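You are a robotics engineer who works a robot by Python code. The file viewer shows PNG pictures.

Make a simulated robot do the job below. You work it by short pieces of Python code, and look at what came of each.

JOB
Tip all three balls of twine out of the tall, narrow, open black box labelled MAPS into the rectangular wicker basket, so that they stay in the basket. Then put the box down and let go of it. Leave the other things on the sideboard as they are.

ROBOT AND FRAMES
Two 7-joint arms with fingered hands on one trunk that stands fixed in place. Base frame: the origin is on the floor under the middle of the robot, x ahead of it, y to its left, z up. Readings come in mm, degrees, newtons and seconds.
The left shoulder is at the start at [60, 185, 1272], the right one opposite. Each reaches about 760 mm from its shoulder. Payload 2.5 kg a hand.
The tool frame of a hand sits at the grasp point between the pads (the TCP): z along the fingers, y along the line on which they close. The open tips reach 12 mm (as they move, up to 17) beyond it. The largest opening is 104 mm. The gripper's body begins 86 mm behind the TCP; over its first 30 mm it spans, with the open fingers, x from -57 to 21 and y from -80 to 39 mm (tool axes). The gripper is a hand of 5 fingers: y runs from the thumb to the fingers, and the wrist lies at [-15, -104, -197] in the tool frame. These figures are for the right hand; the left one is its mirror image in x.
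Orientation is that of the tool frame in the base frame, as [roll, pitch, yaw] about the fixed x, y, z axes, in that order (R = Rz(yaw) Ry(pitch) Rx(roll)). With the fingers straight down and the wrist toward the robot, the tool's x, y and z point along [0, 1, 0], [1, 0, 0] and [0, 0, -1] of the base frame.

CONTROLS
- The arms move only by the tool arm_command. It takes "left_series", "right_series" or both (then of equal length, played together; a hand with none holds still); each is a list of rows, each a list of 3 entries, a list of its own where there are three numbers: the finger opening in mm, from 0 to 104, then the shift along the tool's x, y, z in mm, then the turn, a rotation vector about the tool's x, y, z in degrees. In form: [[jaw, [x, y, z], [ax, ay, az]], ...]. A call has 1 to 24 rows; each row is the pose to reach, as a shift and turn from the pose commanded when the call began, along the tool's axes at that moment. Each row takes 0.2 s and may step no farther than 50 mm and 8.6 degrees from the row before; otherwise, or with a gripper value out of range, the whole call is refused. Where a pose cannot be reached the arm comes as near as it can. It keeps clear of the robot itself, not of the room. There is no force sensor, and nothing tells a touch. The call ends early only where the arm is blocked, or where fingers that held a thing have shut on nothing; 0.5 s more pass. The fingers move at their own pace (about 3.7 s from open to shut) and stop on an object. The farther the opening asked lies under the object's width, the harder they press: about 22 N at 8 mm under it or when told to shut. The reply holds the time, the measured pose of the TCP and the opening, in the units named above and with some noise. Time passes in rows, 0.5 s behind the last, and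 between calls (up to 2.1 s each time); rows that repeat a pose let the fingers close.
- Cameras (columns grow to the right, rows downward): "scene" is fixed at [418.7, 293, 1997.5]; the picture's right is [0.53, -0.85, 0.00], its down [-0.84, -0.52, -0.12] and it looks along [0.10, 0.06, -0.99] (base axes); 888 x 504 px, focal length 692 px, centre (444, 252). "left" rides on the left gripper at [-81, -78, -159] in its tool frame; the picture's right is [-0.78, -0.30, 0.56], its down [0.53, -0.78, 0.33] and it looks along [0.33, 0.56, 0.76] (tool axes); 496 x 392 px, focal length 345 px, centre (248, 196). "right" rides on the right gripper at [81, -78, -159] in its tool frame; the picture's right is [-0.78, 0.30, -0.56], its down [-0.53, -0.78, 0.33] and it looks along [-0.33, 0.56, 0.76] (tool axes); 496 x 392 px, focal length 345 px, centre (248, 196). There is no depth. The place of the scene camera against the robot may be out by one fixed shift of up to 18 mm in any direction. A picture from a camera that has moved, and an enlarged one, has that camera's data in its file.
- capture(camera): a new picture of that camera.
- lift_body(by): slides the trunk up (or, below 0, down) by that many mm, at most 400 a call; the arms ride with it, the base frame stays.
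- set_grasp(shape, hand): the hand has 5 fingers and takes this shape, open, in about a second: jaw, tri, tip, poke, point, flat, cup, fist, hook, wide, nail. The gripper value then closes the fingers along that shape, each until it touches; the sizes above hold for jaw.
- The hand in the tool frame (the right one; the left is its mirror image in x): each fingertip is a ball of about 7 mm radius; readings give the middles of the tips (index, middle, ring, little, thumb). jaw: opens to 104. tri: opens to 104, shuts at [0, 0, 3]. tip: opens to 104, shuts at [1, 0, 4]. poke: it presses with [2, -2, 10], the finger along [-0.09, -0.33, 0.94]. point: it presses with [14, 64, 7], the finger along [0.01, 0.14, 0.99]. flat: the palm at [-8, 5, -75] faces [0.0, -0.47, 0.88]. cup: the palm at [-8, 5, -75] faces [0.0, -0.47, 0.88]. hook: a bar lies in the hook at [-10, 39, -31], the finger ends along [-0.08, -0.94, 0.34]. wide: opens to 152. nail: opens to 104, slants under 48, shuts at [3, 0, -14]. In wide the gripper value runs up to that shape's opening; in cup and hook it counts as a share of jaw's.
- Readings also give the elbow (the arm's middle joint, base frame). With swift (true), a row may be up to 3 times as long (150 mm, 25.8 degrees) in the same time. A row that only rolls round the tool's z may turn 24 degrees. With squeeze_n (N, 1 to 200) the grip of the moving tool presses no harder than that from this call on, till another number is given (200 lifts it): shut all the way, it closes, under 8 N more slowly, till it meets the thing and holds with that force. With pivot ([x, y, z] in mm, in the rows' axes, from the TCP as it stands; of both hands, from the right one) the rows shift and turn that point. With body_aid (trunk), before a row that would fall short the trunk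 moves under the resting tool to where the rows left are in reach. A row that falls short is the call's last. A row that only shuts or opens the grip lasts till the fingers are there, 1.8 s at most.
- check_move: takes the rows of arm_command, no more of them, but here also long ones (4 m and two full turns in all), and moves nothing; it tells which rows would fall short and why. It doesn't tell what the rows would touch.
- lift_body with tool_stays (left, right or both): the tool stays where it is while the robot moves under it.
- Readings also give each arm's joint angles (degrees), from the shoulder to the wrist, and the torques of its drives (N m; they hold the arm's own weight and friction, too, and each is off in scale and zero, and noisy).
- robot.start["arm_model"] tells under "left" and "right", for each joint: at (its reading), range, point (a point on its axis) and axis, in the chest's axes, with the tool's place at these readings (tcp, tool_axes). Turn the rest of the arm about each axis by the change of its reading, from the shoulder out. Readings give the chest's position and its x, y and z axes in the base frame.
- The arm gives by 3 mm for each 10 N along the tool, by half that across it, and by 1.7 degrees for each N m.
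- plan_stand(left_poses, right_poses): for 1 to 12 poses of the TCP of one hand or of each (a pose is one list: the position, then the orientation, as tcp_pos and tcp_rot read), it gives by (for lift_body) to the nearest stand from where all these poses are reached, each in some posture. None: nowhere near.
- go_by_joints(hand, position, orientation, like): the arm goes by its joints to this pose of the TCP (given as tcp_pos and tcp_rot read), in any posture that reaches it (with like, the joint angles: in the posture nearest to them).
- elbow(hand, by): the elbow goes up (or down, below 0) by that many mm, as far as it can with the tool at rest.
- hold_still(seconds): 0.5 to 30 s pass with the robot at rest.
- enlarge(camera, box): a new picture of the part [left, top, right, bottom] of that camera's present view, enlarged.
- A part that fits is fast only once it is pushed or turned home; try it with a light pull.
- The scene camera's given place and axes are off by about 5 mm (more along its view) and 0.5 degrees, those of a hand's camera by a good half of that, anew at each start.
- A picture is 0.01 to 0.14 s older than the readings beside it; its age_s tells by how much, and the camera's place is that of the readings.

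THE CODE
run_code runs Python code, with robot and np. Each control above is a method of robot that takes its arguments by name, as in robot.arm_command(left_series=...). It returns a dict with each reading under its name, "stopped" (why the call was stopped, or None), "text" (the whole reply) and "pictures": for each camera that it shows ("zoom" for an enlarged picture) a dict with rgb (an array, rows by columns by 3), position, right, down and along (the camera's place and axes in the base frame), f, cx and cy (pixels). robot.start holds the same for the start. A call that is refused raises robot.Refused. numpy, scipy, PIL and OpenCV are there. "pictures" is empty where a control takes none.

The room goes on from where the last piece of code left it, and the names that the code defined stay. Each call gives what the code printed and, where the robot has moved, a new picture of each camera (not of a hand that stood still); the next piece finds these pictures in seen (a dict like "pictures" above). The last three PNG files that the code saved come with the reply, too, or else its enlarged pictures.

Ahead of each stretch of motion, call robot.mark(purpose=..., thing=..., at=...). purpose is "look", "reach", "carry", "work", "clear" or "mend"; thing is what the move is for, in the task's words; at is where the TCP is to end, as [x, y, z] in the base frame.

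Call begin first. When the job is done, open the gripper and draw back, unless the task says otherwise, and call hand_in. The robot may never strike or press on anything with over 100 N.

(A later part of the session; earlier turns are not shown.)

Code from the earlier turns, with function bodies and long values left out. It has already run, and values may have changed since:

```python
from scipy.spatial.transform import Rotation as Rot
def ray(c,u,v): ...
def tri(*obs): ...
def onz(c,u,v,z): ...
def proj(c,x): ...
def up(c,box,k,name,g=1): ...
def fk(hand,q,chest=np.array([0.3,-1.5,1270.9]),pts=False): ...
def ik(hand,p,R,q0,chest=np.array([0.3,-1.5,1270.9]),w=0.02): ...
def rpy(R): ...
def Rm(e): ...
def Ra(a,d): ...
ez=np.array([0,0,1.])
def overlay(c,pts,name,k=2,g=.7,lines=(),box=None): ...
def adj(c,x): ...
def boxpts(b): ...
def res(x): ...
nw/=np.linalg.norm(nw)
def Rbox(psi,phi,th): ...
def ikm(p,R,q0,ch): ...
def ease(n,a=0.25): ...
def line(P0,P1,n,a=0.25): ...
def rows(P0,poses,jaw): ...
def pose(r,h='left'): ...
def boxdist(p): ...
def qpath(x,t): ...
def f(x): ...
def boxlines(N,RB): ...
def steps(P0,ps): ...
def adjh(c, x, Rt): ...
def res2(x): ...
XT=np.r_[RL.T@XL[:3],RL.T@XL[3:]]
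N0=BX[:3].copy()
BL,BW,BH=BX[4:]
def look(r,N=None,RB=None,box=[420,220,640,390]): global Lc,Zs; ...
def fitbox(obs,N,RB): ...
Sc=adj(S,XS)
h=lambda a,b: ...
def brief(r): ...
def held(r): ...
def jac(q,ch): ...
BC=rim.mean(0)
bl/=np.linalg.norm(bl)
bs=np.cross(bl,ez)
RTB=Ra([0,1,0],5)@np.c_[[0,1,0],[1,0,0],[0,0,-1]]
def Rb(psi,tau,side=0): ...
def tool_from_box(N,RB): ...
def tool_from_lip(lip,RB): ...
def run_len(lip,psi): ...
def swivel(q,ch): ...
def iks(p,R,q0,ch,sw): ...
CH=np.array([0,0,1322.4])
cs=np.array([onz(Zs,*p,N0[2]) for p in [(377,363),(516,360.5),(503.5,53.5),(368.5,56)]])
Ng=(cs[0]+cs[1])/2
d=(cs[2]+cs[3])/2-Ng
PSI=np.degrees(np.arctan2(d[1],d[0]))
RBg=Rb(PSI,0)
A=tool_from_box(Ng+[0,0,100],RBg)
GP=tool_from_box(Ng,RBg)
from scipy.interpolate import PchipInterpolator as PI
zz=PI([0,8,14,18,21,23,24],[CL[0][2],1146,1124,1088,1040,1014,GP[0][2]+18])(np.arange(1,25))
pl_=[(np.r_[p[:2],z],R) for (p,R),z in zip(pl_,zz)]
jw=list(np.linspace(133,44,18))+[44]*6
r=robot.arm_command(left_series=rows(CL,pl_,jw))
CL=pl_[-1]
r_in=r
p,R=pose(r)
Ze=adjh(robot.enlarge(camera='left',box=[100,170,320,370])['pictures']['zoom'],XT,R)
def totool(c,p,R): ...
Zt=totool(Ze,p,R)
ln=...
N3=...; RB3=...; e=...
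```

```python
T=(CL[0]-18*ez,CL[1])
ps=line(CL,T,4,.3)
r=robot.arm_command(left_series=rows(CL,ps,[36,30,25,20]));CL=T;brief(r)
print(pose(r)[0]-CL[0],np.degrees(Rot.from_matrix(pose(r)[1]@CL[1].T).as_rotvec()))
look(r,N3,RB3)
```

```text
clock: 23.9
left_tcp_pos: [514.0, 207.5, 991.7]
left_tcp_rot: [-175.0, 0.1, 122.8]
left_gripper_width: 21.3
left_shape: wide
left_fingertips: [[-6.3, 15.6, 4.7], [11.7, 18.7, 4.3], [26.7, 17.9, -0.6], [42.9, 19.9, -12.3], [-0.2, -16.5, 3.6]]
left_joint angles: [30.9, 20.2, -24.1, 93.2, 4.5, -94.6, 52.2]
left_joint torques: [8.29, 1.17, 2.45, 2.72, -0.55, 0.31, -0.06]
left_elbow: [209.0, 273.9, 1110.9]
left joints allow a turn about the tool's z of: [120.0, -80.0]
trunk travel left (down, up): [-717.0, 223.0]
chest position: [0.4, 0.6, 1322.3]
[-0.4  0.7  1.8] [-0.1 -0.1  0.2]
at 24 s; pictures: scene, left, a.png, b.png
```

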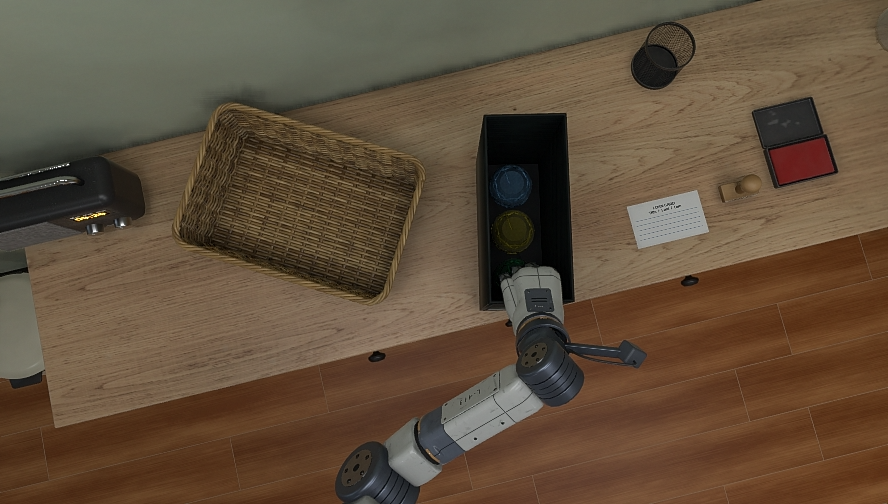

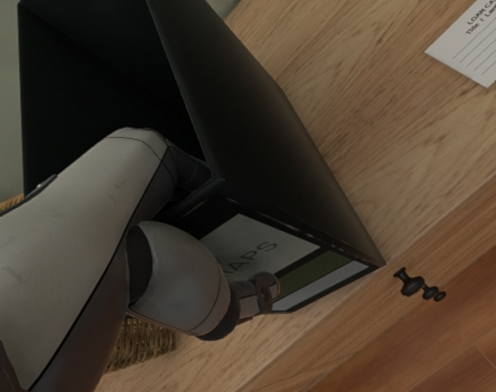

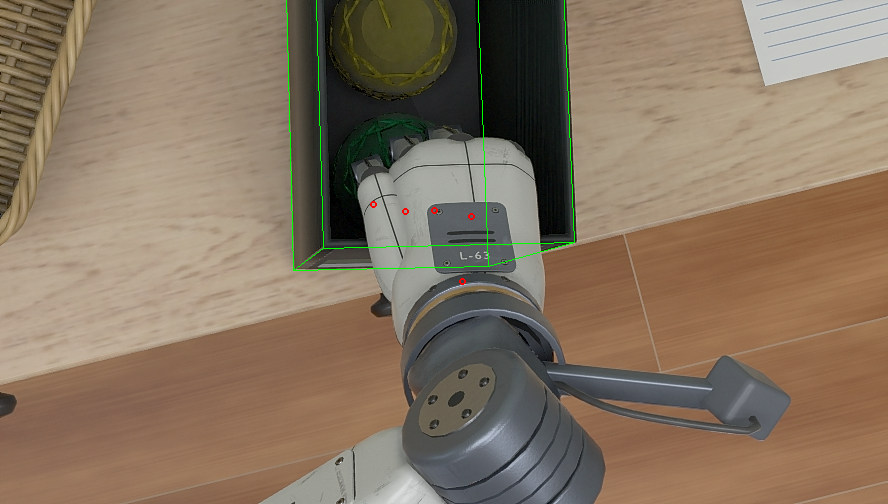

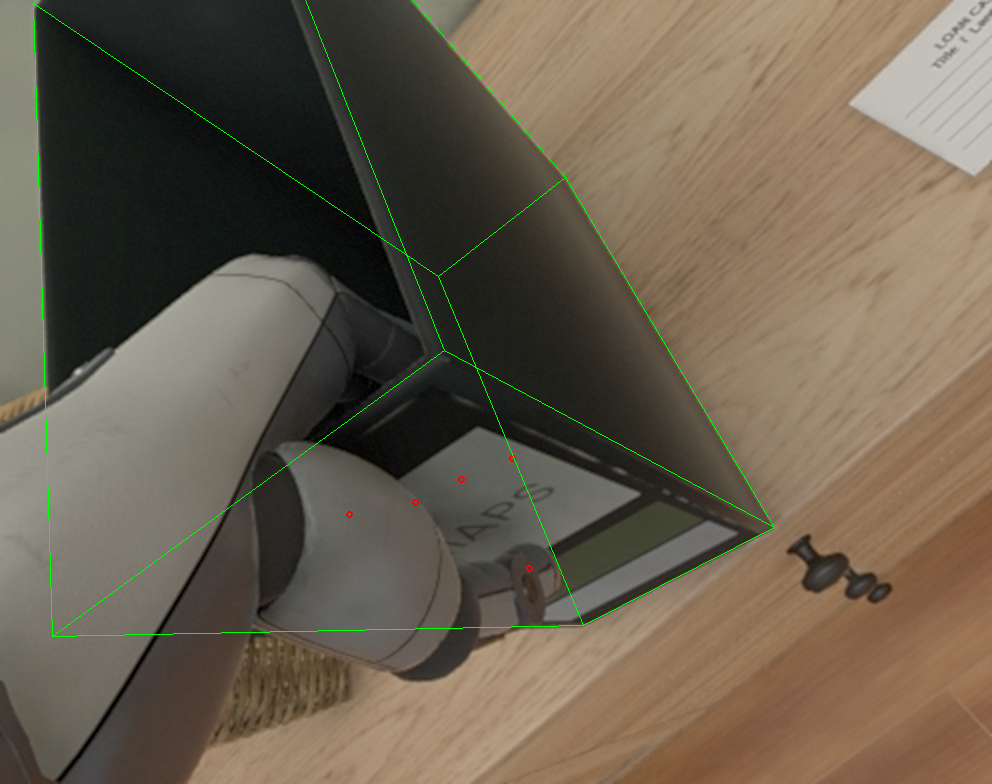

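```python
T=(CL[0]-7*ez,CL[1])
ps=line(CL,T,2,.3)
r=robot.arm_command(left_series=rows(CL,ps,[16,14]));CL=T;brief(r)
print(pose(r)[0]-CL[0],np.degrees(Rot.from_matrix(pose(r)[1]@CL[1].T).as_rotvec()))
look(r,N3,RB3)
Ze=robot.enlarge(camera='left',box=[100,150,300,330])['pictures']['zoom'];up(Ze,(0,0,496,392),2,'c.png',.5)
```

```text
clock: 24.8
left_tcp_pos: [514.8, 208.0, 985.7]
left_tcp_rot: [-175.1, -0.1, 123.0]
left_gripper_width: 16.2
left_shape: wide
left_fingertips: [[-5.9, 11.8, 2.9], [10.4, 13.8, 3.5], [27.3, 11.4, -0.4], [43.6, 15.2, -12.2], [-0.2, -10.8, 2.2]]
left_joint angles: [30.6, 20.1, -24.3, 92.4, 4.1, -93.6, 52.2]
left_joint torques: [6.66, 1.06, 1.74, 1.64, -0.36, 0.27, 0.04]
left_elbow: [209.6, 271.4, 1111.0]
left joints allow a turn about the tool's z of: [120.0, -80.0]
trunk travel left (down, up): [-717.0, 223.0]
chest position: [0.2, 0.5, 1322.3]
[0.4 1.2 2.8] [ 0.1 -0.   0.4]
at 25 s; pictures: scene, left, a.png, b.png, c.png
```

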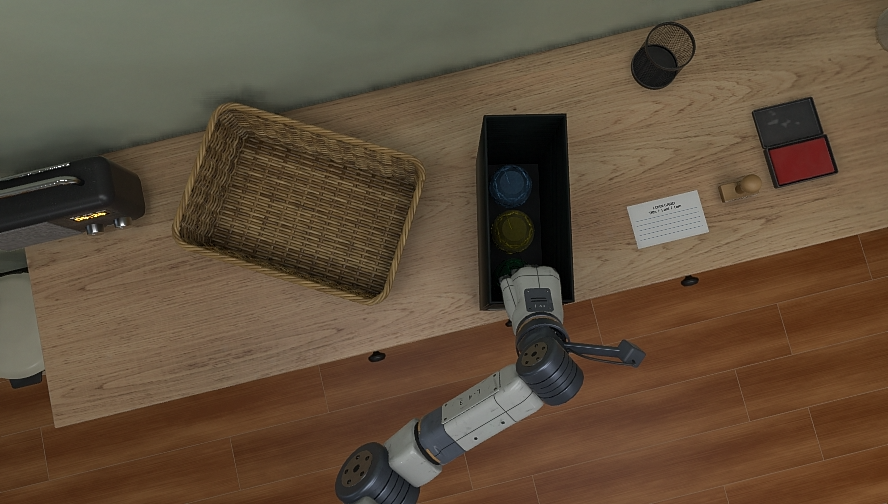

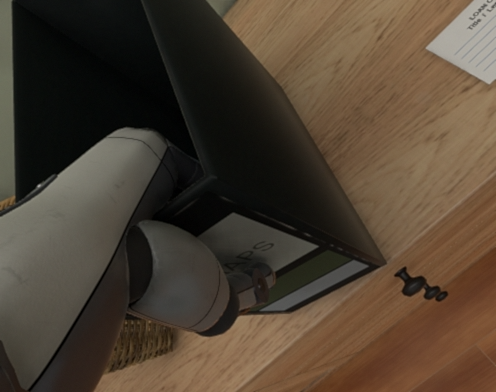

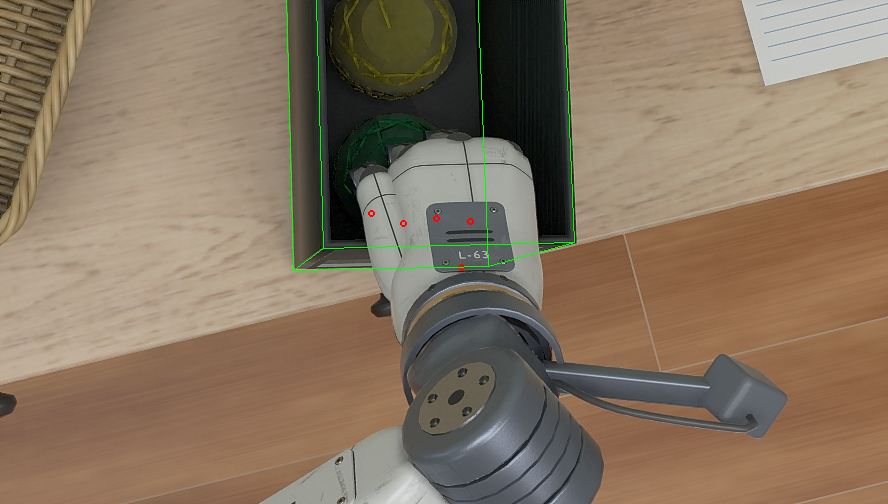

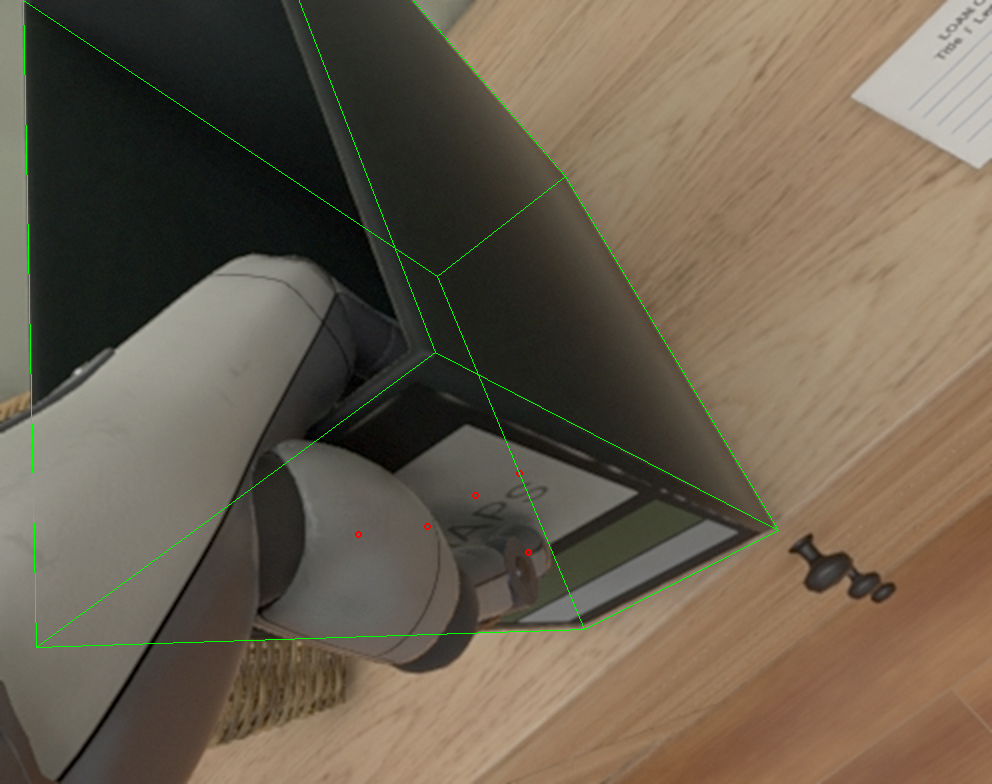

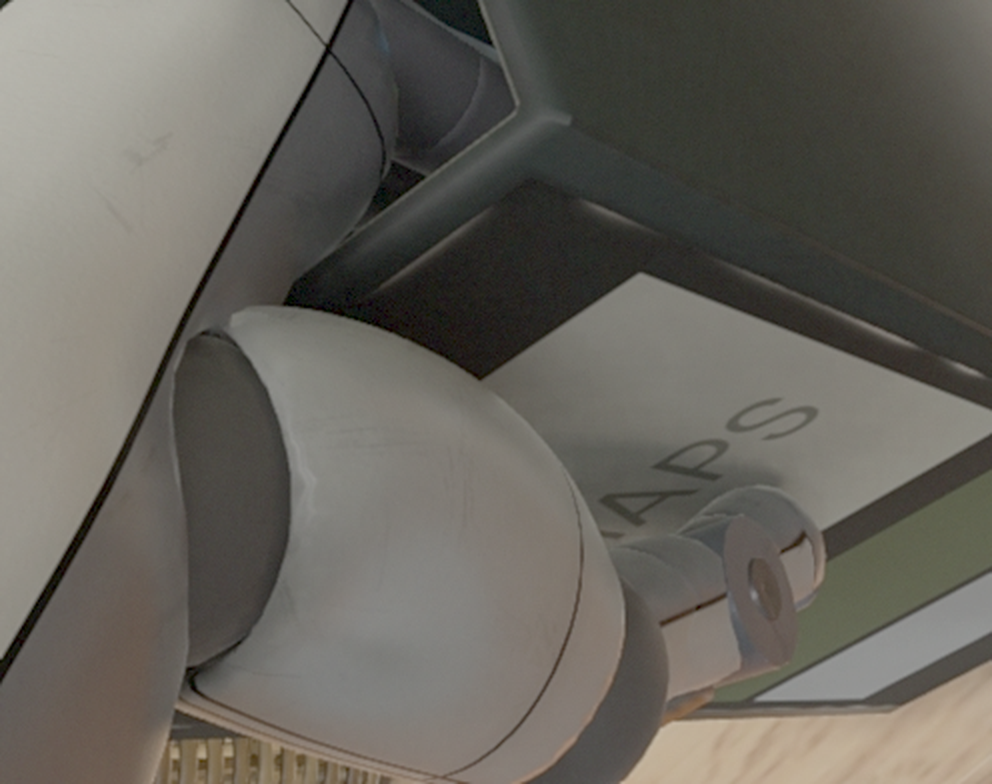

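```python
r=robot.arm_command(left_series=rows(CL,[CL],0));brief(r)
p,R=pose(r);NREL=R.T@(N3-p);RREL=R.T@RB3;r_g2=r
robot.mark(purpose='carry',thing='black box labelled MAPS',at=[585,390,1220])
T=(CL[0]+32*ez,CL[1]);ps=line(CL,T,4,.3)
r=robot.arm_command(left_series=rows(CL,ps,0));CL=T;brief(r)
print(pose(r)[0]-CL[0],np.degrees(Rot.from_matrix(pose(r)[1]@CL[1].T).as_rotvec()))
look(r,*held(r),box=[400,80,660,390])
```

```text
clock: 25.5
left_tcp_pos: [513.5, 206.9, 986.5]
left_tcp_rot: [-174.5, -0.4, 122.6]
left_gripper_width: 10.3
left_shape: wide
left_fingertips: [[-4.7, 7.4, 0.6], [11.6, 7.0, 1.3], [27.3, 8.7, -0.2], [43.1, 11.0, -11.7], [-1.0, -6.6, 1.2]]
left_joint angles: [30.9, 20.1, -24.3, 92.2, 4.6, -94.0, 51.7]
left_joint torques: [7.42, 1.57, 2.44, 1.39, -0.64, 0.62, 0.2]
left_elbow: [207.1, 267.1, 1112.8]
left joints allow a turn about the tool's z of: [120.0, -80.0]
trunk travel left (down, up): [-717.0, 223.0]
chest position: [-1.3, -0.6, 1321.6]
clock: 26.8
left_tcp_pos: [514.2, 208.0, 1015.4]
left_tcp_rot: [-174.5, -0.2, 122.9]
left_gripper_width: 5.1
left_shape: wide
left_fingertips: [[-5.6, 6.1, 2.8], [10.4, 6.3, 2.1], [27.2, 4.7, -0.1], [43.1, 5.9, -11.5], [-0.4, -7.6, 2.1]]
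left_joint angles: [33.4, 20.2, -23.1, 95.0, 5.6, -99.2, 50.6]
left_joint torques: [11.34, 1.24, 2.77, 4.04, -1.29, 0.79, -0.04]
left_elbow: [217.6, 272.7, 1118.1]
left joints allow a turn about the tool's z of: [130.0, -90.0]
trunk travel left (down, up): [-717.0, 223.0]
chest position: [0.7, 0.6, 1322.0]
[-0.2  1.2  0.5] [-0.1  0.5  0.3]
at 27 s; pictures: scene, left, a.png, b.png
```

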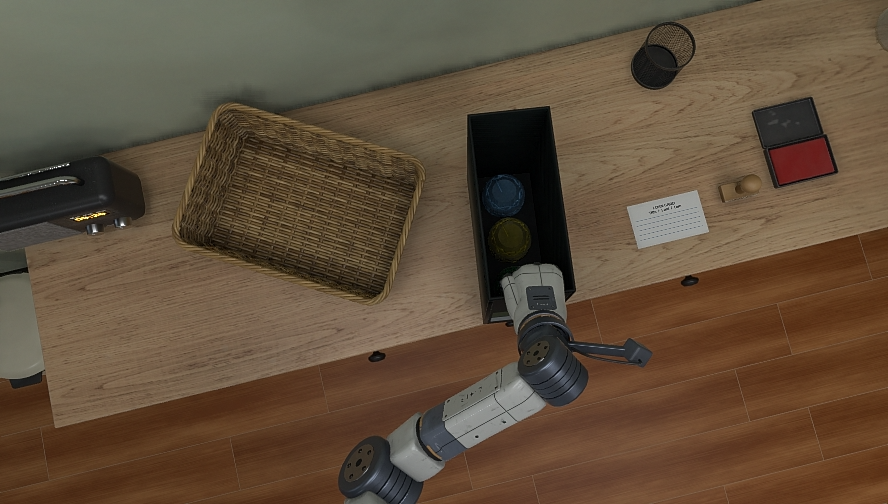

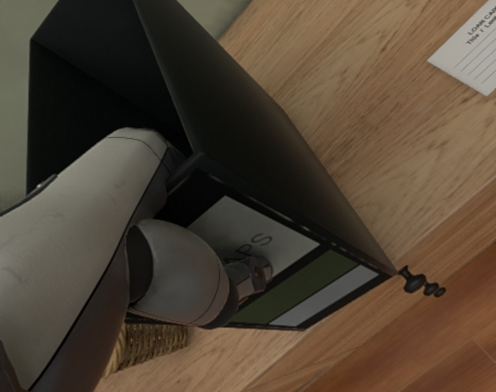

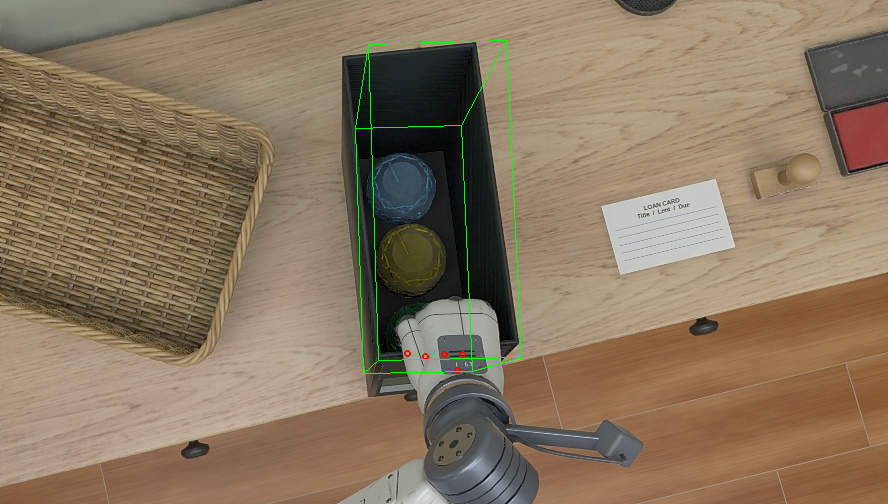

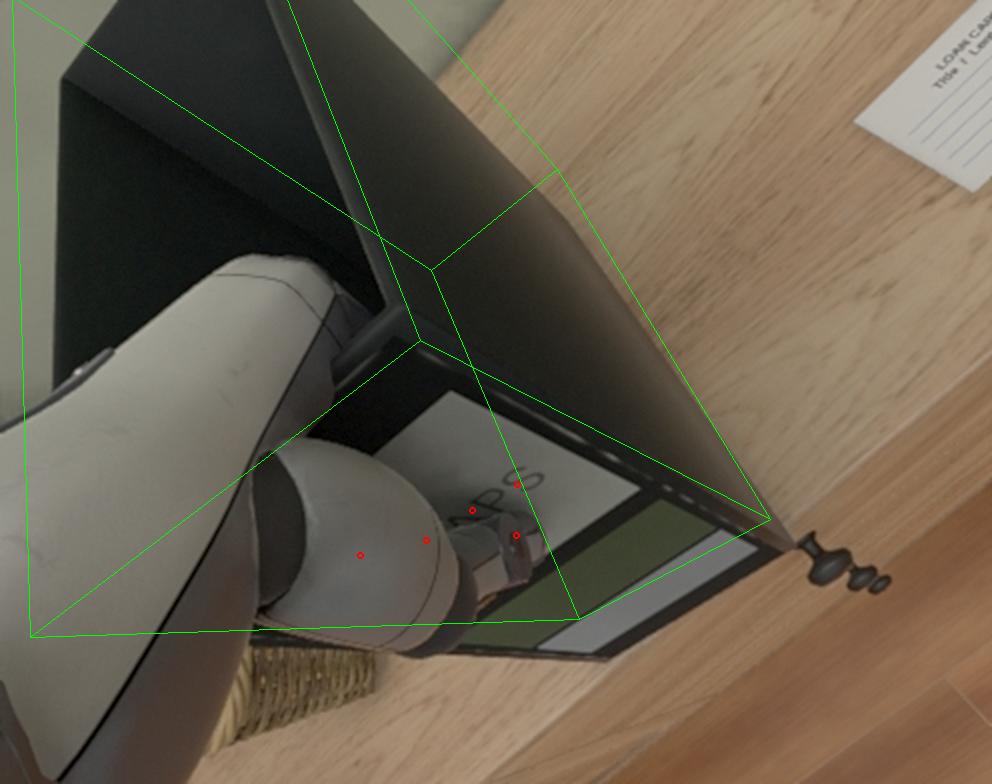

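```python
N4,RB4,e=fitbox([(Zs,(0,1,0),(378,356)),(Zs,(0,-1,0),(517,342)),(Zs,(1,1,0),(342.5,56.5)),(Zs,(1,-1,0),(476,43)),(Lc,(0,-1,0),h(410,304)),(Lc,(0,-1,1),h(794,549)),(Lc,(0,1,1),h(609,660)),(Lc,(1,-1,1),h(567,216)),(Lc,(1,1,0),h(60,78))],N3,RB3)
def report(r,N,RB):
    p,R=pose(r);print('N',N,'rpy',rpy(RB),'rel',R.T@(N-p),np.degrees(Rot.from_matrix(R.T@RB@RTB).as_rotvec()),'tcp in box',RB.T@(p-N))
    print(np.array([N+RB@np.array([a*BL,y*BW/2,-BH]) for a in(0,1) for y in(1,-1)]))
print(e);report(r,N4,RB4)
J=jac(np.array(r['left_joint angles']),CH)
print(np.c_[(RB3.T@J[:3]).T,(RB3.T@J[3:]).T].round(2)*100)
print(np.array(r['left_joint torques'])-r_in['left_joint torques'])
```

```text
[-1.1  1.9  0.8  1.8  0.3 -1.1 -0.5 -1.1 -0.3 -0.3  0.6 -2.  -1.2 -0.1  0.1  2.2  1.3 -0.3]
N [ 508.3  225.8 1096.9] rpy [-0.7  5.6 37.1] rel [ 18.4  -3.1 -81.5] [ 5.1 -1.5 -4.1] tcp in box [  2.  -16.7 -81.9]
[[455.1 251.7 825.1]
 [523.  162.2 826.5]
 [660.2 406.9 799.7]
 [728.1 317.4 801.1]]
[[ 26. -16.  45. -54. -84.  -0.]
 [ 26.  43.   2.  70. -45.  55.]
 [ 18.  12.  14. -62.  -1.  78.]
 [ -4. -16.  27. -59. -64. -48.]
 [-16. -13.  -6. -45.  76. -46.]
 [ 13. -17.   6. -66. -64. -41.]
 [  1.  -4.   1. -52.  -1.  85.]]
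[ 3.  -0.7  0.1  1.5 -0.8  0.4  0. ]
at 27 s; pictures: none, as the robot has not moved
```

```python
def kpath(keys,n,a=.2,tk=None):
    keys=np.array(keys,float);tk=np.linspace(0,1,len(keys)) if tk is None else tk
    v=PI(tk,keys)(np.minimum(ease(n,a),1))
    return [(k[:3],Rb(*k[3:])@RTB) for k in v],v
g=np.linspace(0,1,14)
surf=np.array([[a*BL,y*BW/2,-hh*BH] for a in g for y in(-1,0,1) for hh in g if a in(0,1) or hh==1 or abs(y)==1])
def clear(N,RB):
    P=N+surf@RB.T;x=P-BC;a=np.abs(x@bl);b=np.abs(x@bs)
    out=np.hypot(np.maximum(a-176,0),np.maximum(b-122,0));ins=np.maximum(np.minimum(158-a,106-b),0)
    dh=np.maximum(out,ins);db=np.hypot(dh,np.maximum(P[:,2]-925,0))
    return round(P[:,2].min()-800),round(db.min()),round(946-(P@nw).max())
keys=[(*CL[0],PSI,0,0),(520,215,1105,44,13,0),(537,240,1165,70,31,2),(560,290,1192,102,52,5),(575,365,1212,130,74,8)]
ps,v=kpath(keys,24,.15,tk=[0,.2,.45,.72,1]);print(steps(CL,ps))
for k in v[::2]:
    o=[]
    for sag in(0,5,20):
        tau=k[4]+min(sag,max(0,52-k[4]));RB=Rb(k[3]+4,tau,k[5]);o.append(clear(k[:3]-RB@np.array([2,-17,-82+sag*.5]),RB))
    print(k,o)
print(robot.check_move(left_series=rows(CL,ps,0))['text'])
pk=[tool_from_lip(lip,Rb(psi,tau,sd)) for lip,psi,tau,sd in [((512,505,950),135,90,8),((515,505,940),141,105,8),((520,510,930),148,120,8),((525,510,920),156,135,8)]]
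print(robot.check_move(left_series=rows(CL,ps[1::2]+pk,0))['text'])
```

```text
(np.float64(22.312694675800223), np.float64(6.971230418615917))
[ 514.4  206.9 1018.6   32.9    0.4    0. ] [(26, 62, 171), (2, 62, 166), (-59, 62, 163)]
[ 515.4  208.3 1047.    35.3    3.8    0. ] [(40, 51, 167), (17, 52, 163), (-40, 55, 165)]
[ 518.4  212.6 1089.8   41.    10.1    0. ] [(57, 33, 163), (37, 38, 161), (-12, 46, 171)]
[ 522.7  218.8 1121.7   48.6   16.8    0.2] [(65, 22, 150), (47, 29, 152), (7, 40, 171)]
[ 529.5  228.2 1147.    58.9   23.8    1. ] [(68, 17, 144), (53, 25, 148), (24, 38, 174)]
[ 537.1  240.1 1165.1   70.1   31.1    2. ] [(67, 21, 148), (56, 28, 154), (37, 40, 185)]
[ 545.5  255.3 1176.9   81.7   38.6    3. ] [(65, 28, 160), (57, 34, 168), (48, 42, 186)]
[ 554.4  274.4 1186.    93.6   46.3    4.2] [(65, 36, 178), (61, 41, 185), (56, 41, 190)]
[ 561.6  295.6 1194.1  104.7   54.     5.3] [(69, 43, 196), (68, 44, 196), (63, 43, 199)]
[ 567.6  319.8 1201.7  114.9   61.6    6.3] [(79, 43, 208), (78, 44, 208), (75, 44, 210)]
[ 572.4  346.5 1208.3  124.3   69.2    7.4] [(94, 41, 211), (93, 42, 212), (91, 41, 212)]
[ 574.7  362.9 1211.6  129.4   73.5    7.9] [(104, 41, 206), (104, 41, 206), (102, 40, 206)]
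every row is in reach
left fingertips at the last pose, as now bent (base frame): [[581.0, 368.0, 1208.0], [567.0, 358.0, 1205.0], [553.0, 348.0, 1204.0], [534.0, 348.0, 1204.0], [577.0, 363.0, 1220.0]]
every row is in reach
left fingertips at the last pose, as now bent (base frame): [[413.0, 548.0, 1159.0], [406.0, 533.0, 1156.0], [397.0, 519.0, 1152.0], [385.0, 510.0, 1141.0], [401.0, 547.0, 1166.0]]
at 27 s; pictures: scene
```

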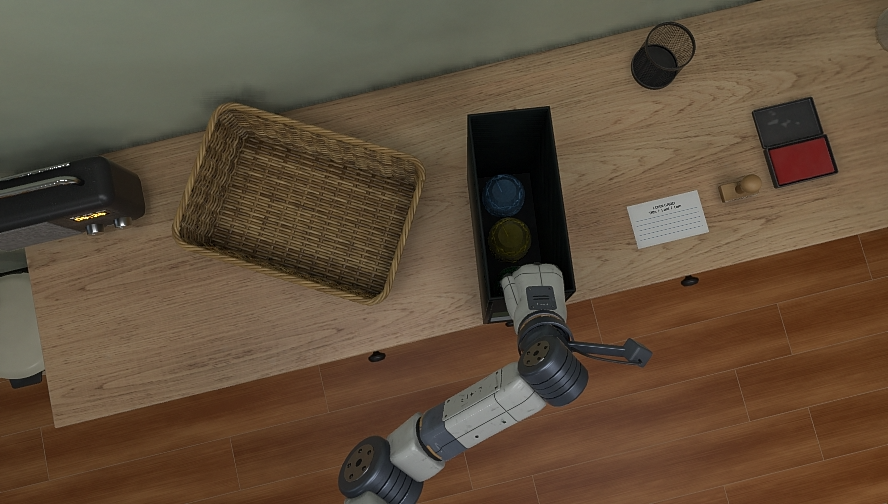

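```python
k1=(522,208,1135,40,16,0)
ps,v=kpath([keys[0],k1],8,.3);print(steps(CL,ps))
r=robot.arm_command(left_series=rows(CL,ps,0));CL=ps[-1];brief(r)
print(pose(r)[0]-CL[0],np.degrees(Rot.from_matrix(pose(r)[1]@CL[1].T).as_rotvec()))
NREL=np.array([18.4,-3.1,-81.5]);RREL=Rot.from_rotvec(np.radians([5.1,-1.5,-4.1])).as_matrix()@RTB.T
look(r,*held(r),box=[380,70,660,400])
```

```text
(np.float64(21.48639411459591), np.float64(3.1469020925881415))
clock: 28.9
left_tcp_pos: [522.0, 208.5, 1135.8]
left_tcp_rot: [-159.2, -0.1, 130.0]
left_gripper_width: 4.5
left_shape: wide
left_fingertips: [[-6.6, 6.0, 3.1], [10.4, 6.3, 2.1], [27.5, 5.3, -0.1], [43.1, 5.9, -11.5], [-0.4, -7.6, 2.1]]
left_joint angles: [64.4, 28.3, -36.6, 79.7, 38.6, -115.1, 62.3]
left_joint torques: [12.84, 1.7, 3.93, 1.97, -0.66, 0.44, -0.1]
left_elbow: [286.3, 303.6, 1233.0]
left joints allow a turn about the tool's z of: [110.0, -60.0]
trunk travel left (down, up): [-717.0, 223.0]
chest position: [0.7, 0.6, 1322.5]
[0.  0.5 0.8] [ 0.2 -0.1 -0. ]
at 29 s; pictures: scene, left, a.png, b.png
```

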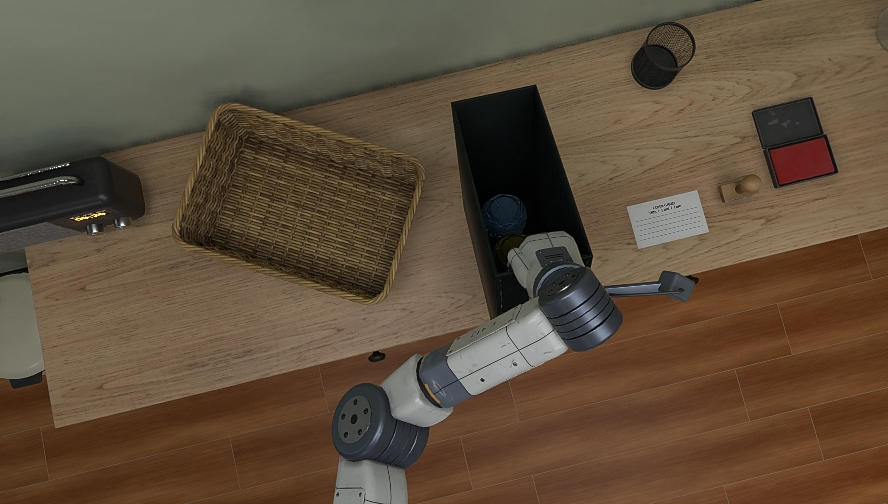

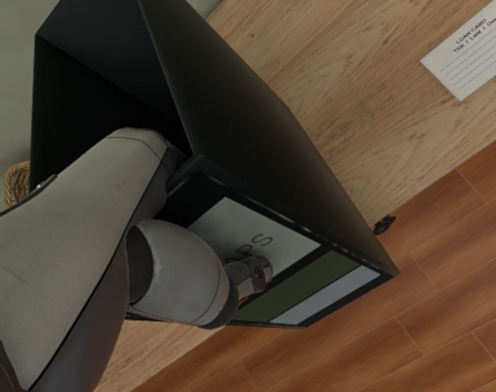

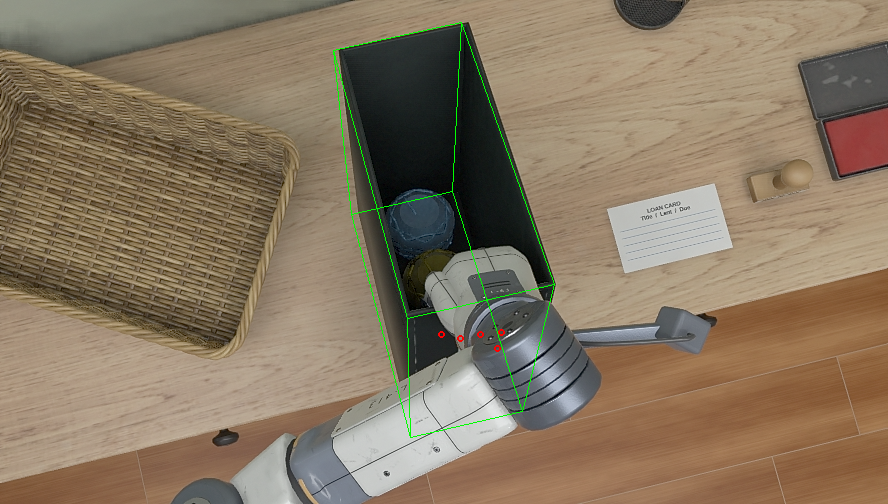

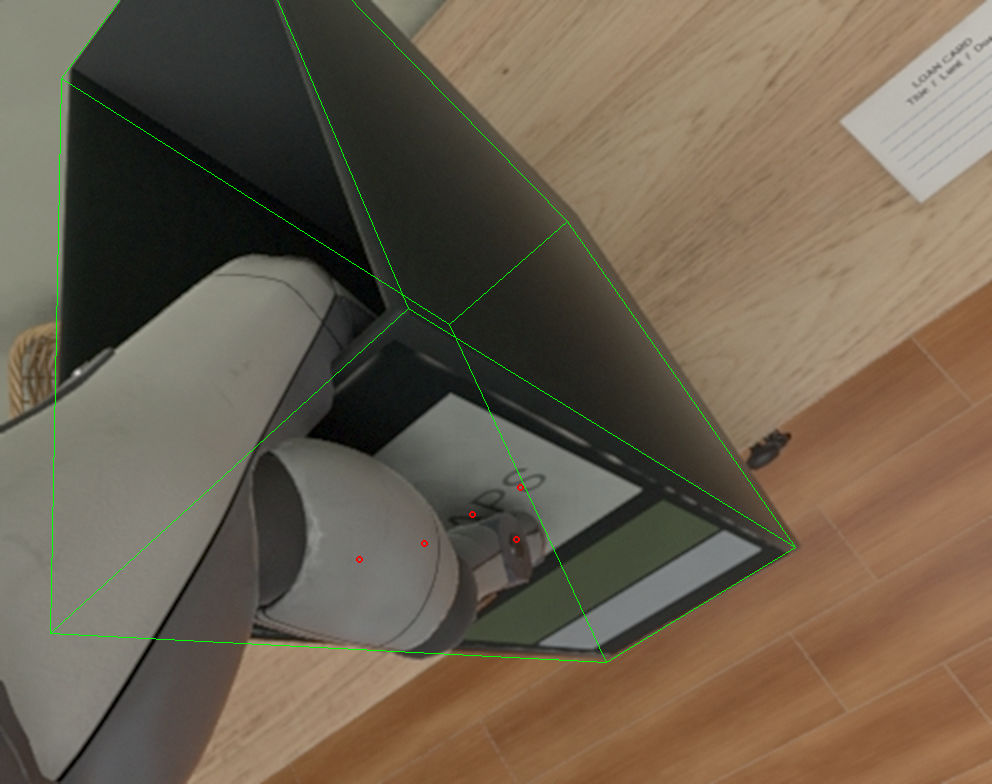

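```python
k2=(573,368,1215,130,72,8)
keys=[k1,(538,225,1175,66,31,2),(558,283,1198,100,52,5),k2]
ps,v=kpath(keys,20,.18,tk=[0,.3,.65,1]);print(steps(CL,ps))
for k in v[::2]:
    o=[]
    for sag in(0,5):
        tau=k[4]+sag;RB=Rb(k[3]+3,tau,k[5]);o.append(clear(k[:3]-RB@np.array([2,-17,-82]),RB))
    print(k,o)
print(robot.check_move(left_series=rows(CL,ps+pk,0))['text'])
```

```text
(np.float64(15.573018085210304), np.float64(6.989247802514705))
[ 522.4  208.1 1136.4   40.7   16.4    0. ] [(81, 55, 159), (65, 60, 159)]
[ 526.   209.8 1147.1   46.3   19.6    0.5] [(81, 48, 155), (67, 54, 157)]
[ 532.3  216.7 1163.7   56.6   25.4    1.2] [(80, 41, 149), (68, 48, 152)]
[ 539.   226.5 1176.5   67.6   31.9    2.1] [(77, 41, 152), (68, 48, 157)]
[ 546.1  242.8 1185.6   79.4   39.1    3.1] [(73, 43, 162), (67, 50, 169)]
[ 553.3  265.3 1193.    91.6   46.6    4.2] [(71, 46, 177), (69, 51, 184)]
[ 559.6  289.6 1199.8  103.    53.9    5.3] [(75, 49, 193), (77, 52, 199)]
[ 565.2  316.9 1206.2  113.8   61.     6.3] [(83, 49, 205), (88, 50, 208)]
[ 570.1  347.1 1211.8  123.8   67.7    7.3] [(95, 43, 208), (103, 46, 209)]
[ 572.7  365.6 1214.7  129.3   71.5    7.9] [(104, 41, 206), (114, 43, 206)]
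every row is in reach
left fingertips at the last pose, as now bent (base frame): [[413.0, 549.0, 1159.0], [406.0, 534.0, 1156.0], [398.0, 519.0, 1152.0], [385.0, 510.0, 1141.0], [401.0, 547.0, 1166.0]]
at 29 s; pictures: scene
```

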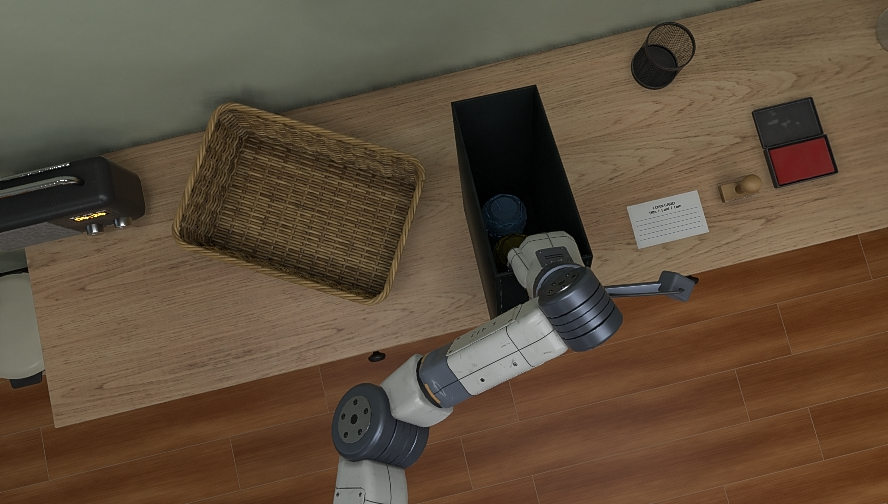

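```python
robot.mark(purpose='carry',thing='black box labelled MAPS',at=list(k2[:3]))
r=robot.arm_command(left_series=rows(CL,ps,0));CL=ps[-1];brief(r)
print(pose(r)[0]-CL[0],np.degrees(Rot.from_matrix(pose(r)[1]@CL[1].T).as_rotvec()))
look(r,*held(r),box=[160,50,660,340])
```

```text
clock: 33.5
left_tcp_pos: [572.8, 367.5, 1215.4]
left_tcp_rot: [-103.0, 8.0, -140.2]
left_gripper_width: 4.6
left_shape: wide
left_fingertips: [[-3.8, 6.8, 3.7], [11.4, 7.4, 1.7], [28.2, 5.3, 1.6], [42.3, 4.6, -12.1], [1.1, -6.3, 0.5]]
left_joint angles: [59.6, 53.8, -18.9, 60.6, 80.8, -90.6, 120.1]
left_joint torques: [11.6, 3.92, 5.01, 2.01, 1.18, 1.2, -0.05]
left_elbow: [212.0, 401.7, 1253.1]
left joints allow a turn about the tool's z of: [90.0, -20.0]
trunk travel left (down, up): [-717.0, 223.0]
chest position: [0.6, 0.5, 1321.5]
[-0.2 -0.5  0.4] [ 0.   0.  -0.2]
at 34 s; pictures: scene, left, a.png, b.png
```

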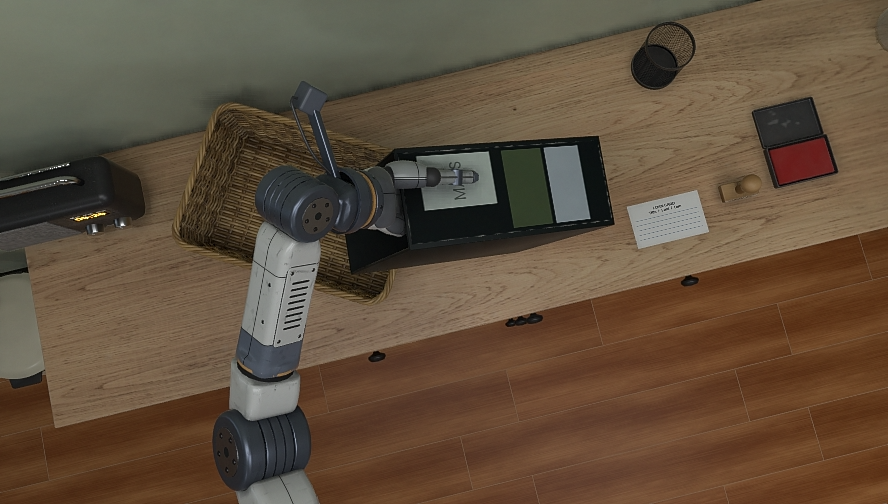

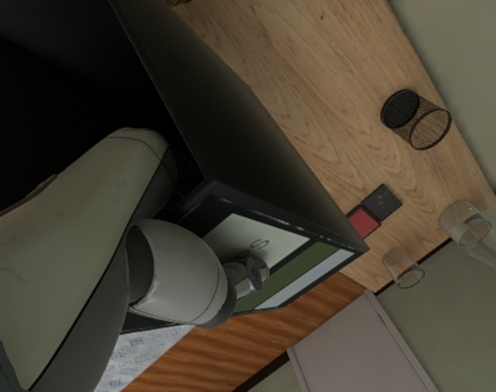

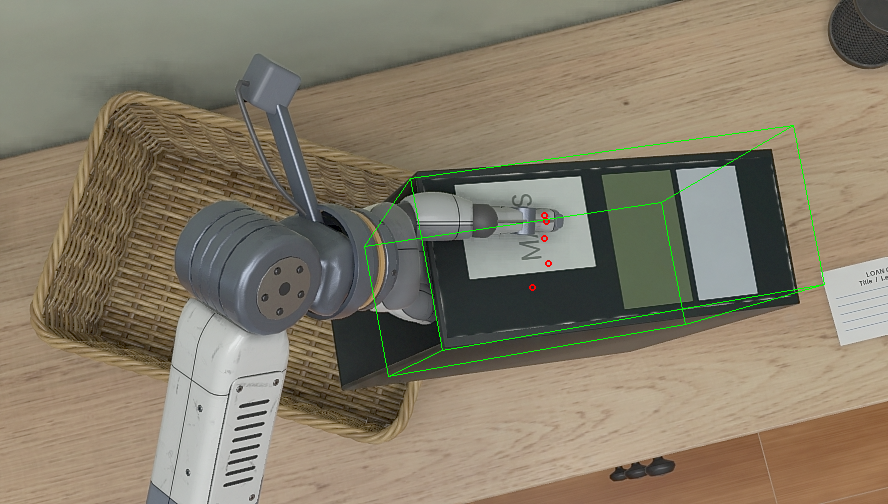

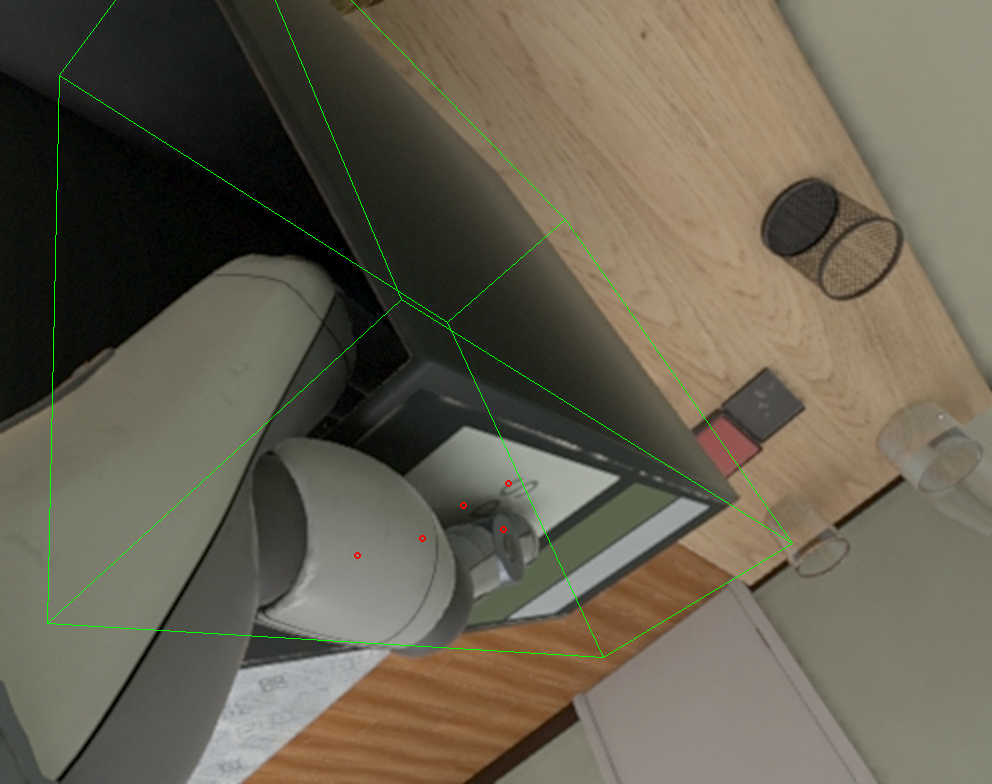

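```python
N5,RB5,e=fitbox([(Zs,(0,1,0),(441,343)),(Zs,(0,-1,0),(414,172)),(Zs,(0,1,1),(799,302)),(Zs,(0,-1,1),(772,149)),(Zs,(1,1,0),(342,390)),(Zs,(1,1,1),(630,352)),(Lc,(0,-1,0),h(428,364)),(Lc,(0,-1,1),h(739,498)),(Lc,(0,1,1),h(566,613)),(Lc,(1,-1,1),h(492,163))],*held(r))
print(e);report(r,N5,RB5)
p,R=pose(r);NREL=R.T@(N5-p);RREL=R.T@RB5
lip=N5+RB5@[BL,0,0];print('lip',lip,(lip-BC)@bl,(lip-BC)@bs)
def zxy(RB):
    a=Rot.from_matrix(RB).as_euler('ZXY',degrees=True);return np.array([a[0],a[2],-a[1]])
print(zxy(RB5),clear(N5,RB5))
```

```text
[ 2.1  4.5  0.5 -0.1  0.9 -0.5 -0.8 -0.8 -3.9  1.1 -2.1 -1.2  1.4 -1.9  0.3 -0.4 -0.6  1.4  2.6  5.2]
N [ 507.2  412.1 1250.5] rpy [ -6.1  67.5 125.3] rel [ 16.7 -19.7 -82.8] [-4.5  0.4 -5.8] tcp in box [  4.  -18.8 -84.6]
[[ 633.2  187.9 1144.6]
 [ 718.   261.4 1149.2]
 [ 576.1  268.5  905.8]
 [ 660.8  342.   910.4]]
lip [ 450.1  492.8 1011.7] -99.48739525623547 -42.79525839275064
[131.   67.6   2.3] (106, 39, 223)
at 34 s; pictures: none, as the robot has not moved
```

```python
def tool_lip(k):
    RB=Rb(*k[3:]);N=np.array(k[:3])-RB@[BL,0,0];R=RB@RREL.T
    return N-R@NREL,R
def cur_key():
    N=CL[0]+CL[1]@NREL;RB=CL[1]@RREL
    return np.r_[N+RB@[BL,0,0],zxy(RB)]
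pk=[cur_key(),(492,500,957,132,85,4),(500,503,944,135,97,5),(505,505,938,139,110,5)]
v=PI([0,6,13,20],np.array(pk))(np.arange(1,21))
ps=[tool_lip(k) for k in v];print(steps(CL,ps))
more=[(512,508,930,146,122,5),(520,510,922,154,135,5)]
for k in list(v[1::2])+more:
    RB=Rb(*k[3:]);T=tool_lip(k);w=T[0]+T[1]@[15,-104,-197]
    print(np.array(k),clear(k[:3]-RB@[BL,0,0],RB),round(run_len(k[:3],k[3])),round(np.linalg.norm(w-[60,185,1322])))
print(robot.check_move(left_series=rows(CL,ps+[tool_lip(k) for k in more],0))['text'])
```

```text
(np.float64(10.079993483680191), np.float64(3.3874662376780735))
[468.5 495.8 987.6 131.3  74.2   3. ] (111, 32, 208) 185 487
[483.6 498.3 968.4 131.6  80.1   3.5] (118, 28, 196) 217 497
[492. 500. 957. 132.  85.   4.] (129, 24, 189) 233 505
[495.3 501.1 951.7 132.6  88.9   4.4] (142, 22, 186) 235 508
[497.5 502.  948.  133.5  92.1   4.7] (143, 20, 183) 233 510
[499.2 502.7 945.2 134.5  95.3   5. ] (140, 19, 182) 230 512
[500.9 503.3 942.8 135.5  98.8   5. ] (138, 19, 180) 227 516
[502.5 504.  940.8 136.6 102.4   5. ] (136, 18, 177) 223 521
[503.9 504.5 939.1 137.8 106.2   5. ] (134, 17, 172) 218 525
[505. 505. 938. 139. 110.   5.] (133, 17, 167) 214 529
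[512 508 930 146 122   5] (125, 13, 139) 194 536
[520 510 922 154 135   5] (117, 8, 118) 179 544
left hand would fall short: row 21, 22 (row 21: the arm is stretched; short by 15.0 mm and 4.0 degrees; the last pose is in reach with the trunk moved by -150.0 mm; with body_aid the robot looks for a place from which the rows are in reach)
left fingertips at the last pose, as now bent (base frame): [[419.0, 562.0, 1162.0], [413.0, 548.0, 1159.0], [406.0, 533.0, 1157.0], [393.0, 525.0, 1145.0], [406.0, 561.0, 1167.0]]
at 34 s; pictures: scene
```

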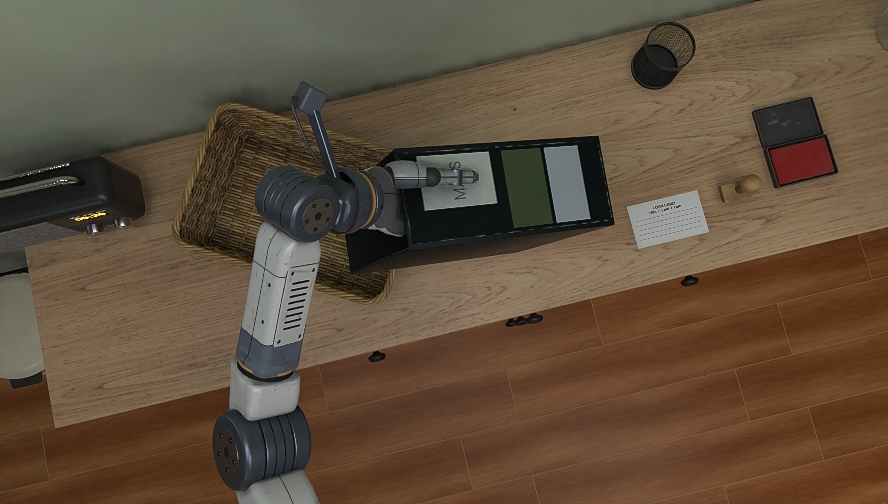

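```python
pk=[cur_key(),(490,496,957,133,85,5),(497,498,944,137,97,6.5),(503,500,938,142,110,8)]
v=PI([0,6,13,20],np.array(pk))(np.arange(1,21))
ps=[tool_lip(k) for k in v];print(steps(CL,ps))
T=ps[-1];print(np.linalg.norm(T[0]+T[1]@[15,-104,-197]-[60,185,1322]),run_len(v[-1][:3],v[-1][3]))
t=robot.check_move(left_series=rows(CL,ps,0))['text'];print(t)
assert 'every row' in t
robot.mark(purpose='work',thing='balls of twine into the wicker basket',at=T[0].round().tolist())
r=robot.arm_command(left_series=rows(CL,ps,0));CL=ps[-1];brief(r)
print(pose(r)[0]-CL[0],np.degrees(Rot.from_matrix(pose(r)[1]@CL[1].T).as_rotvec()))
look(r,*held(r),box=[160,50,660,340])
```

```text
(np.float64(9.05473802454081), np.float64(3.4123657632204134))
500.04961855388325 193.05755346540244
every row is in reach
left fingertips at the last pose, as now bent (base frame): [[493.0, 491.0, 1203.0], [484.0, 479.0, 1200.0], [473.0, 466.0, 1196.0], [456.0, 463.0, 1187.0], [482.0, 489.0, 1212.0]]
clock: 38.0
left_tcp_pos: [484.7, 490.1, 1206.5]
left_tcp_rot: [-60.1, 13.0, -125.2]
left_gripper_width: 3.9
left_shape: wide
left_fingertips: [[-7.6, 7.0, 3.4], [11.2, 7.4, 2.8], [26.3, 6.3, 2.3], [42.3, 4.6, -12.1], [-0.5, -7.5, 2.5]]
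left_joint angles: [19.0, 54.8, 24.7, 48.1, 116.7, -81.1, 83.6]
left_joint torques: [7.31, 10.71, 3.89, 2.94, 1.99, 0.17, -0.07]
left_elbow: [127.5, 407.8, 1187.9]
left joints allow a turn about the tool's z of: [110.0, -10.0]
trunk travel left (down, up): [-717.0, 223.0]
chest position: [0.5, 0.6, 1322.4]
[-0.9  0.2  0.5] [ 0.1  0.1 -0.2]
at 38 s; pictures: scene, left, a.png, b.png
```

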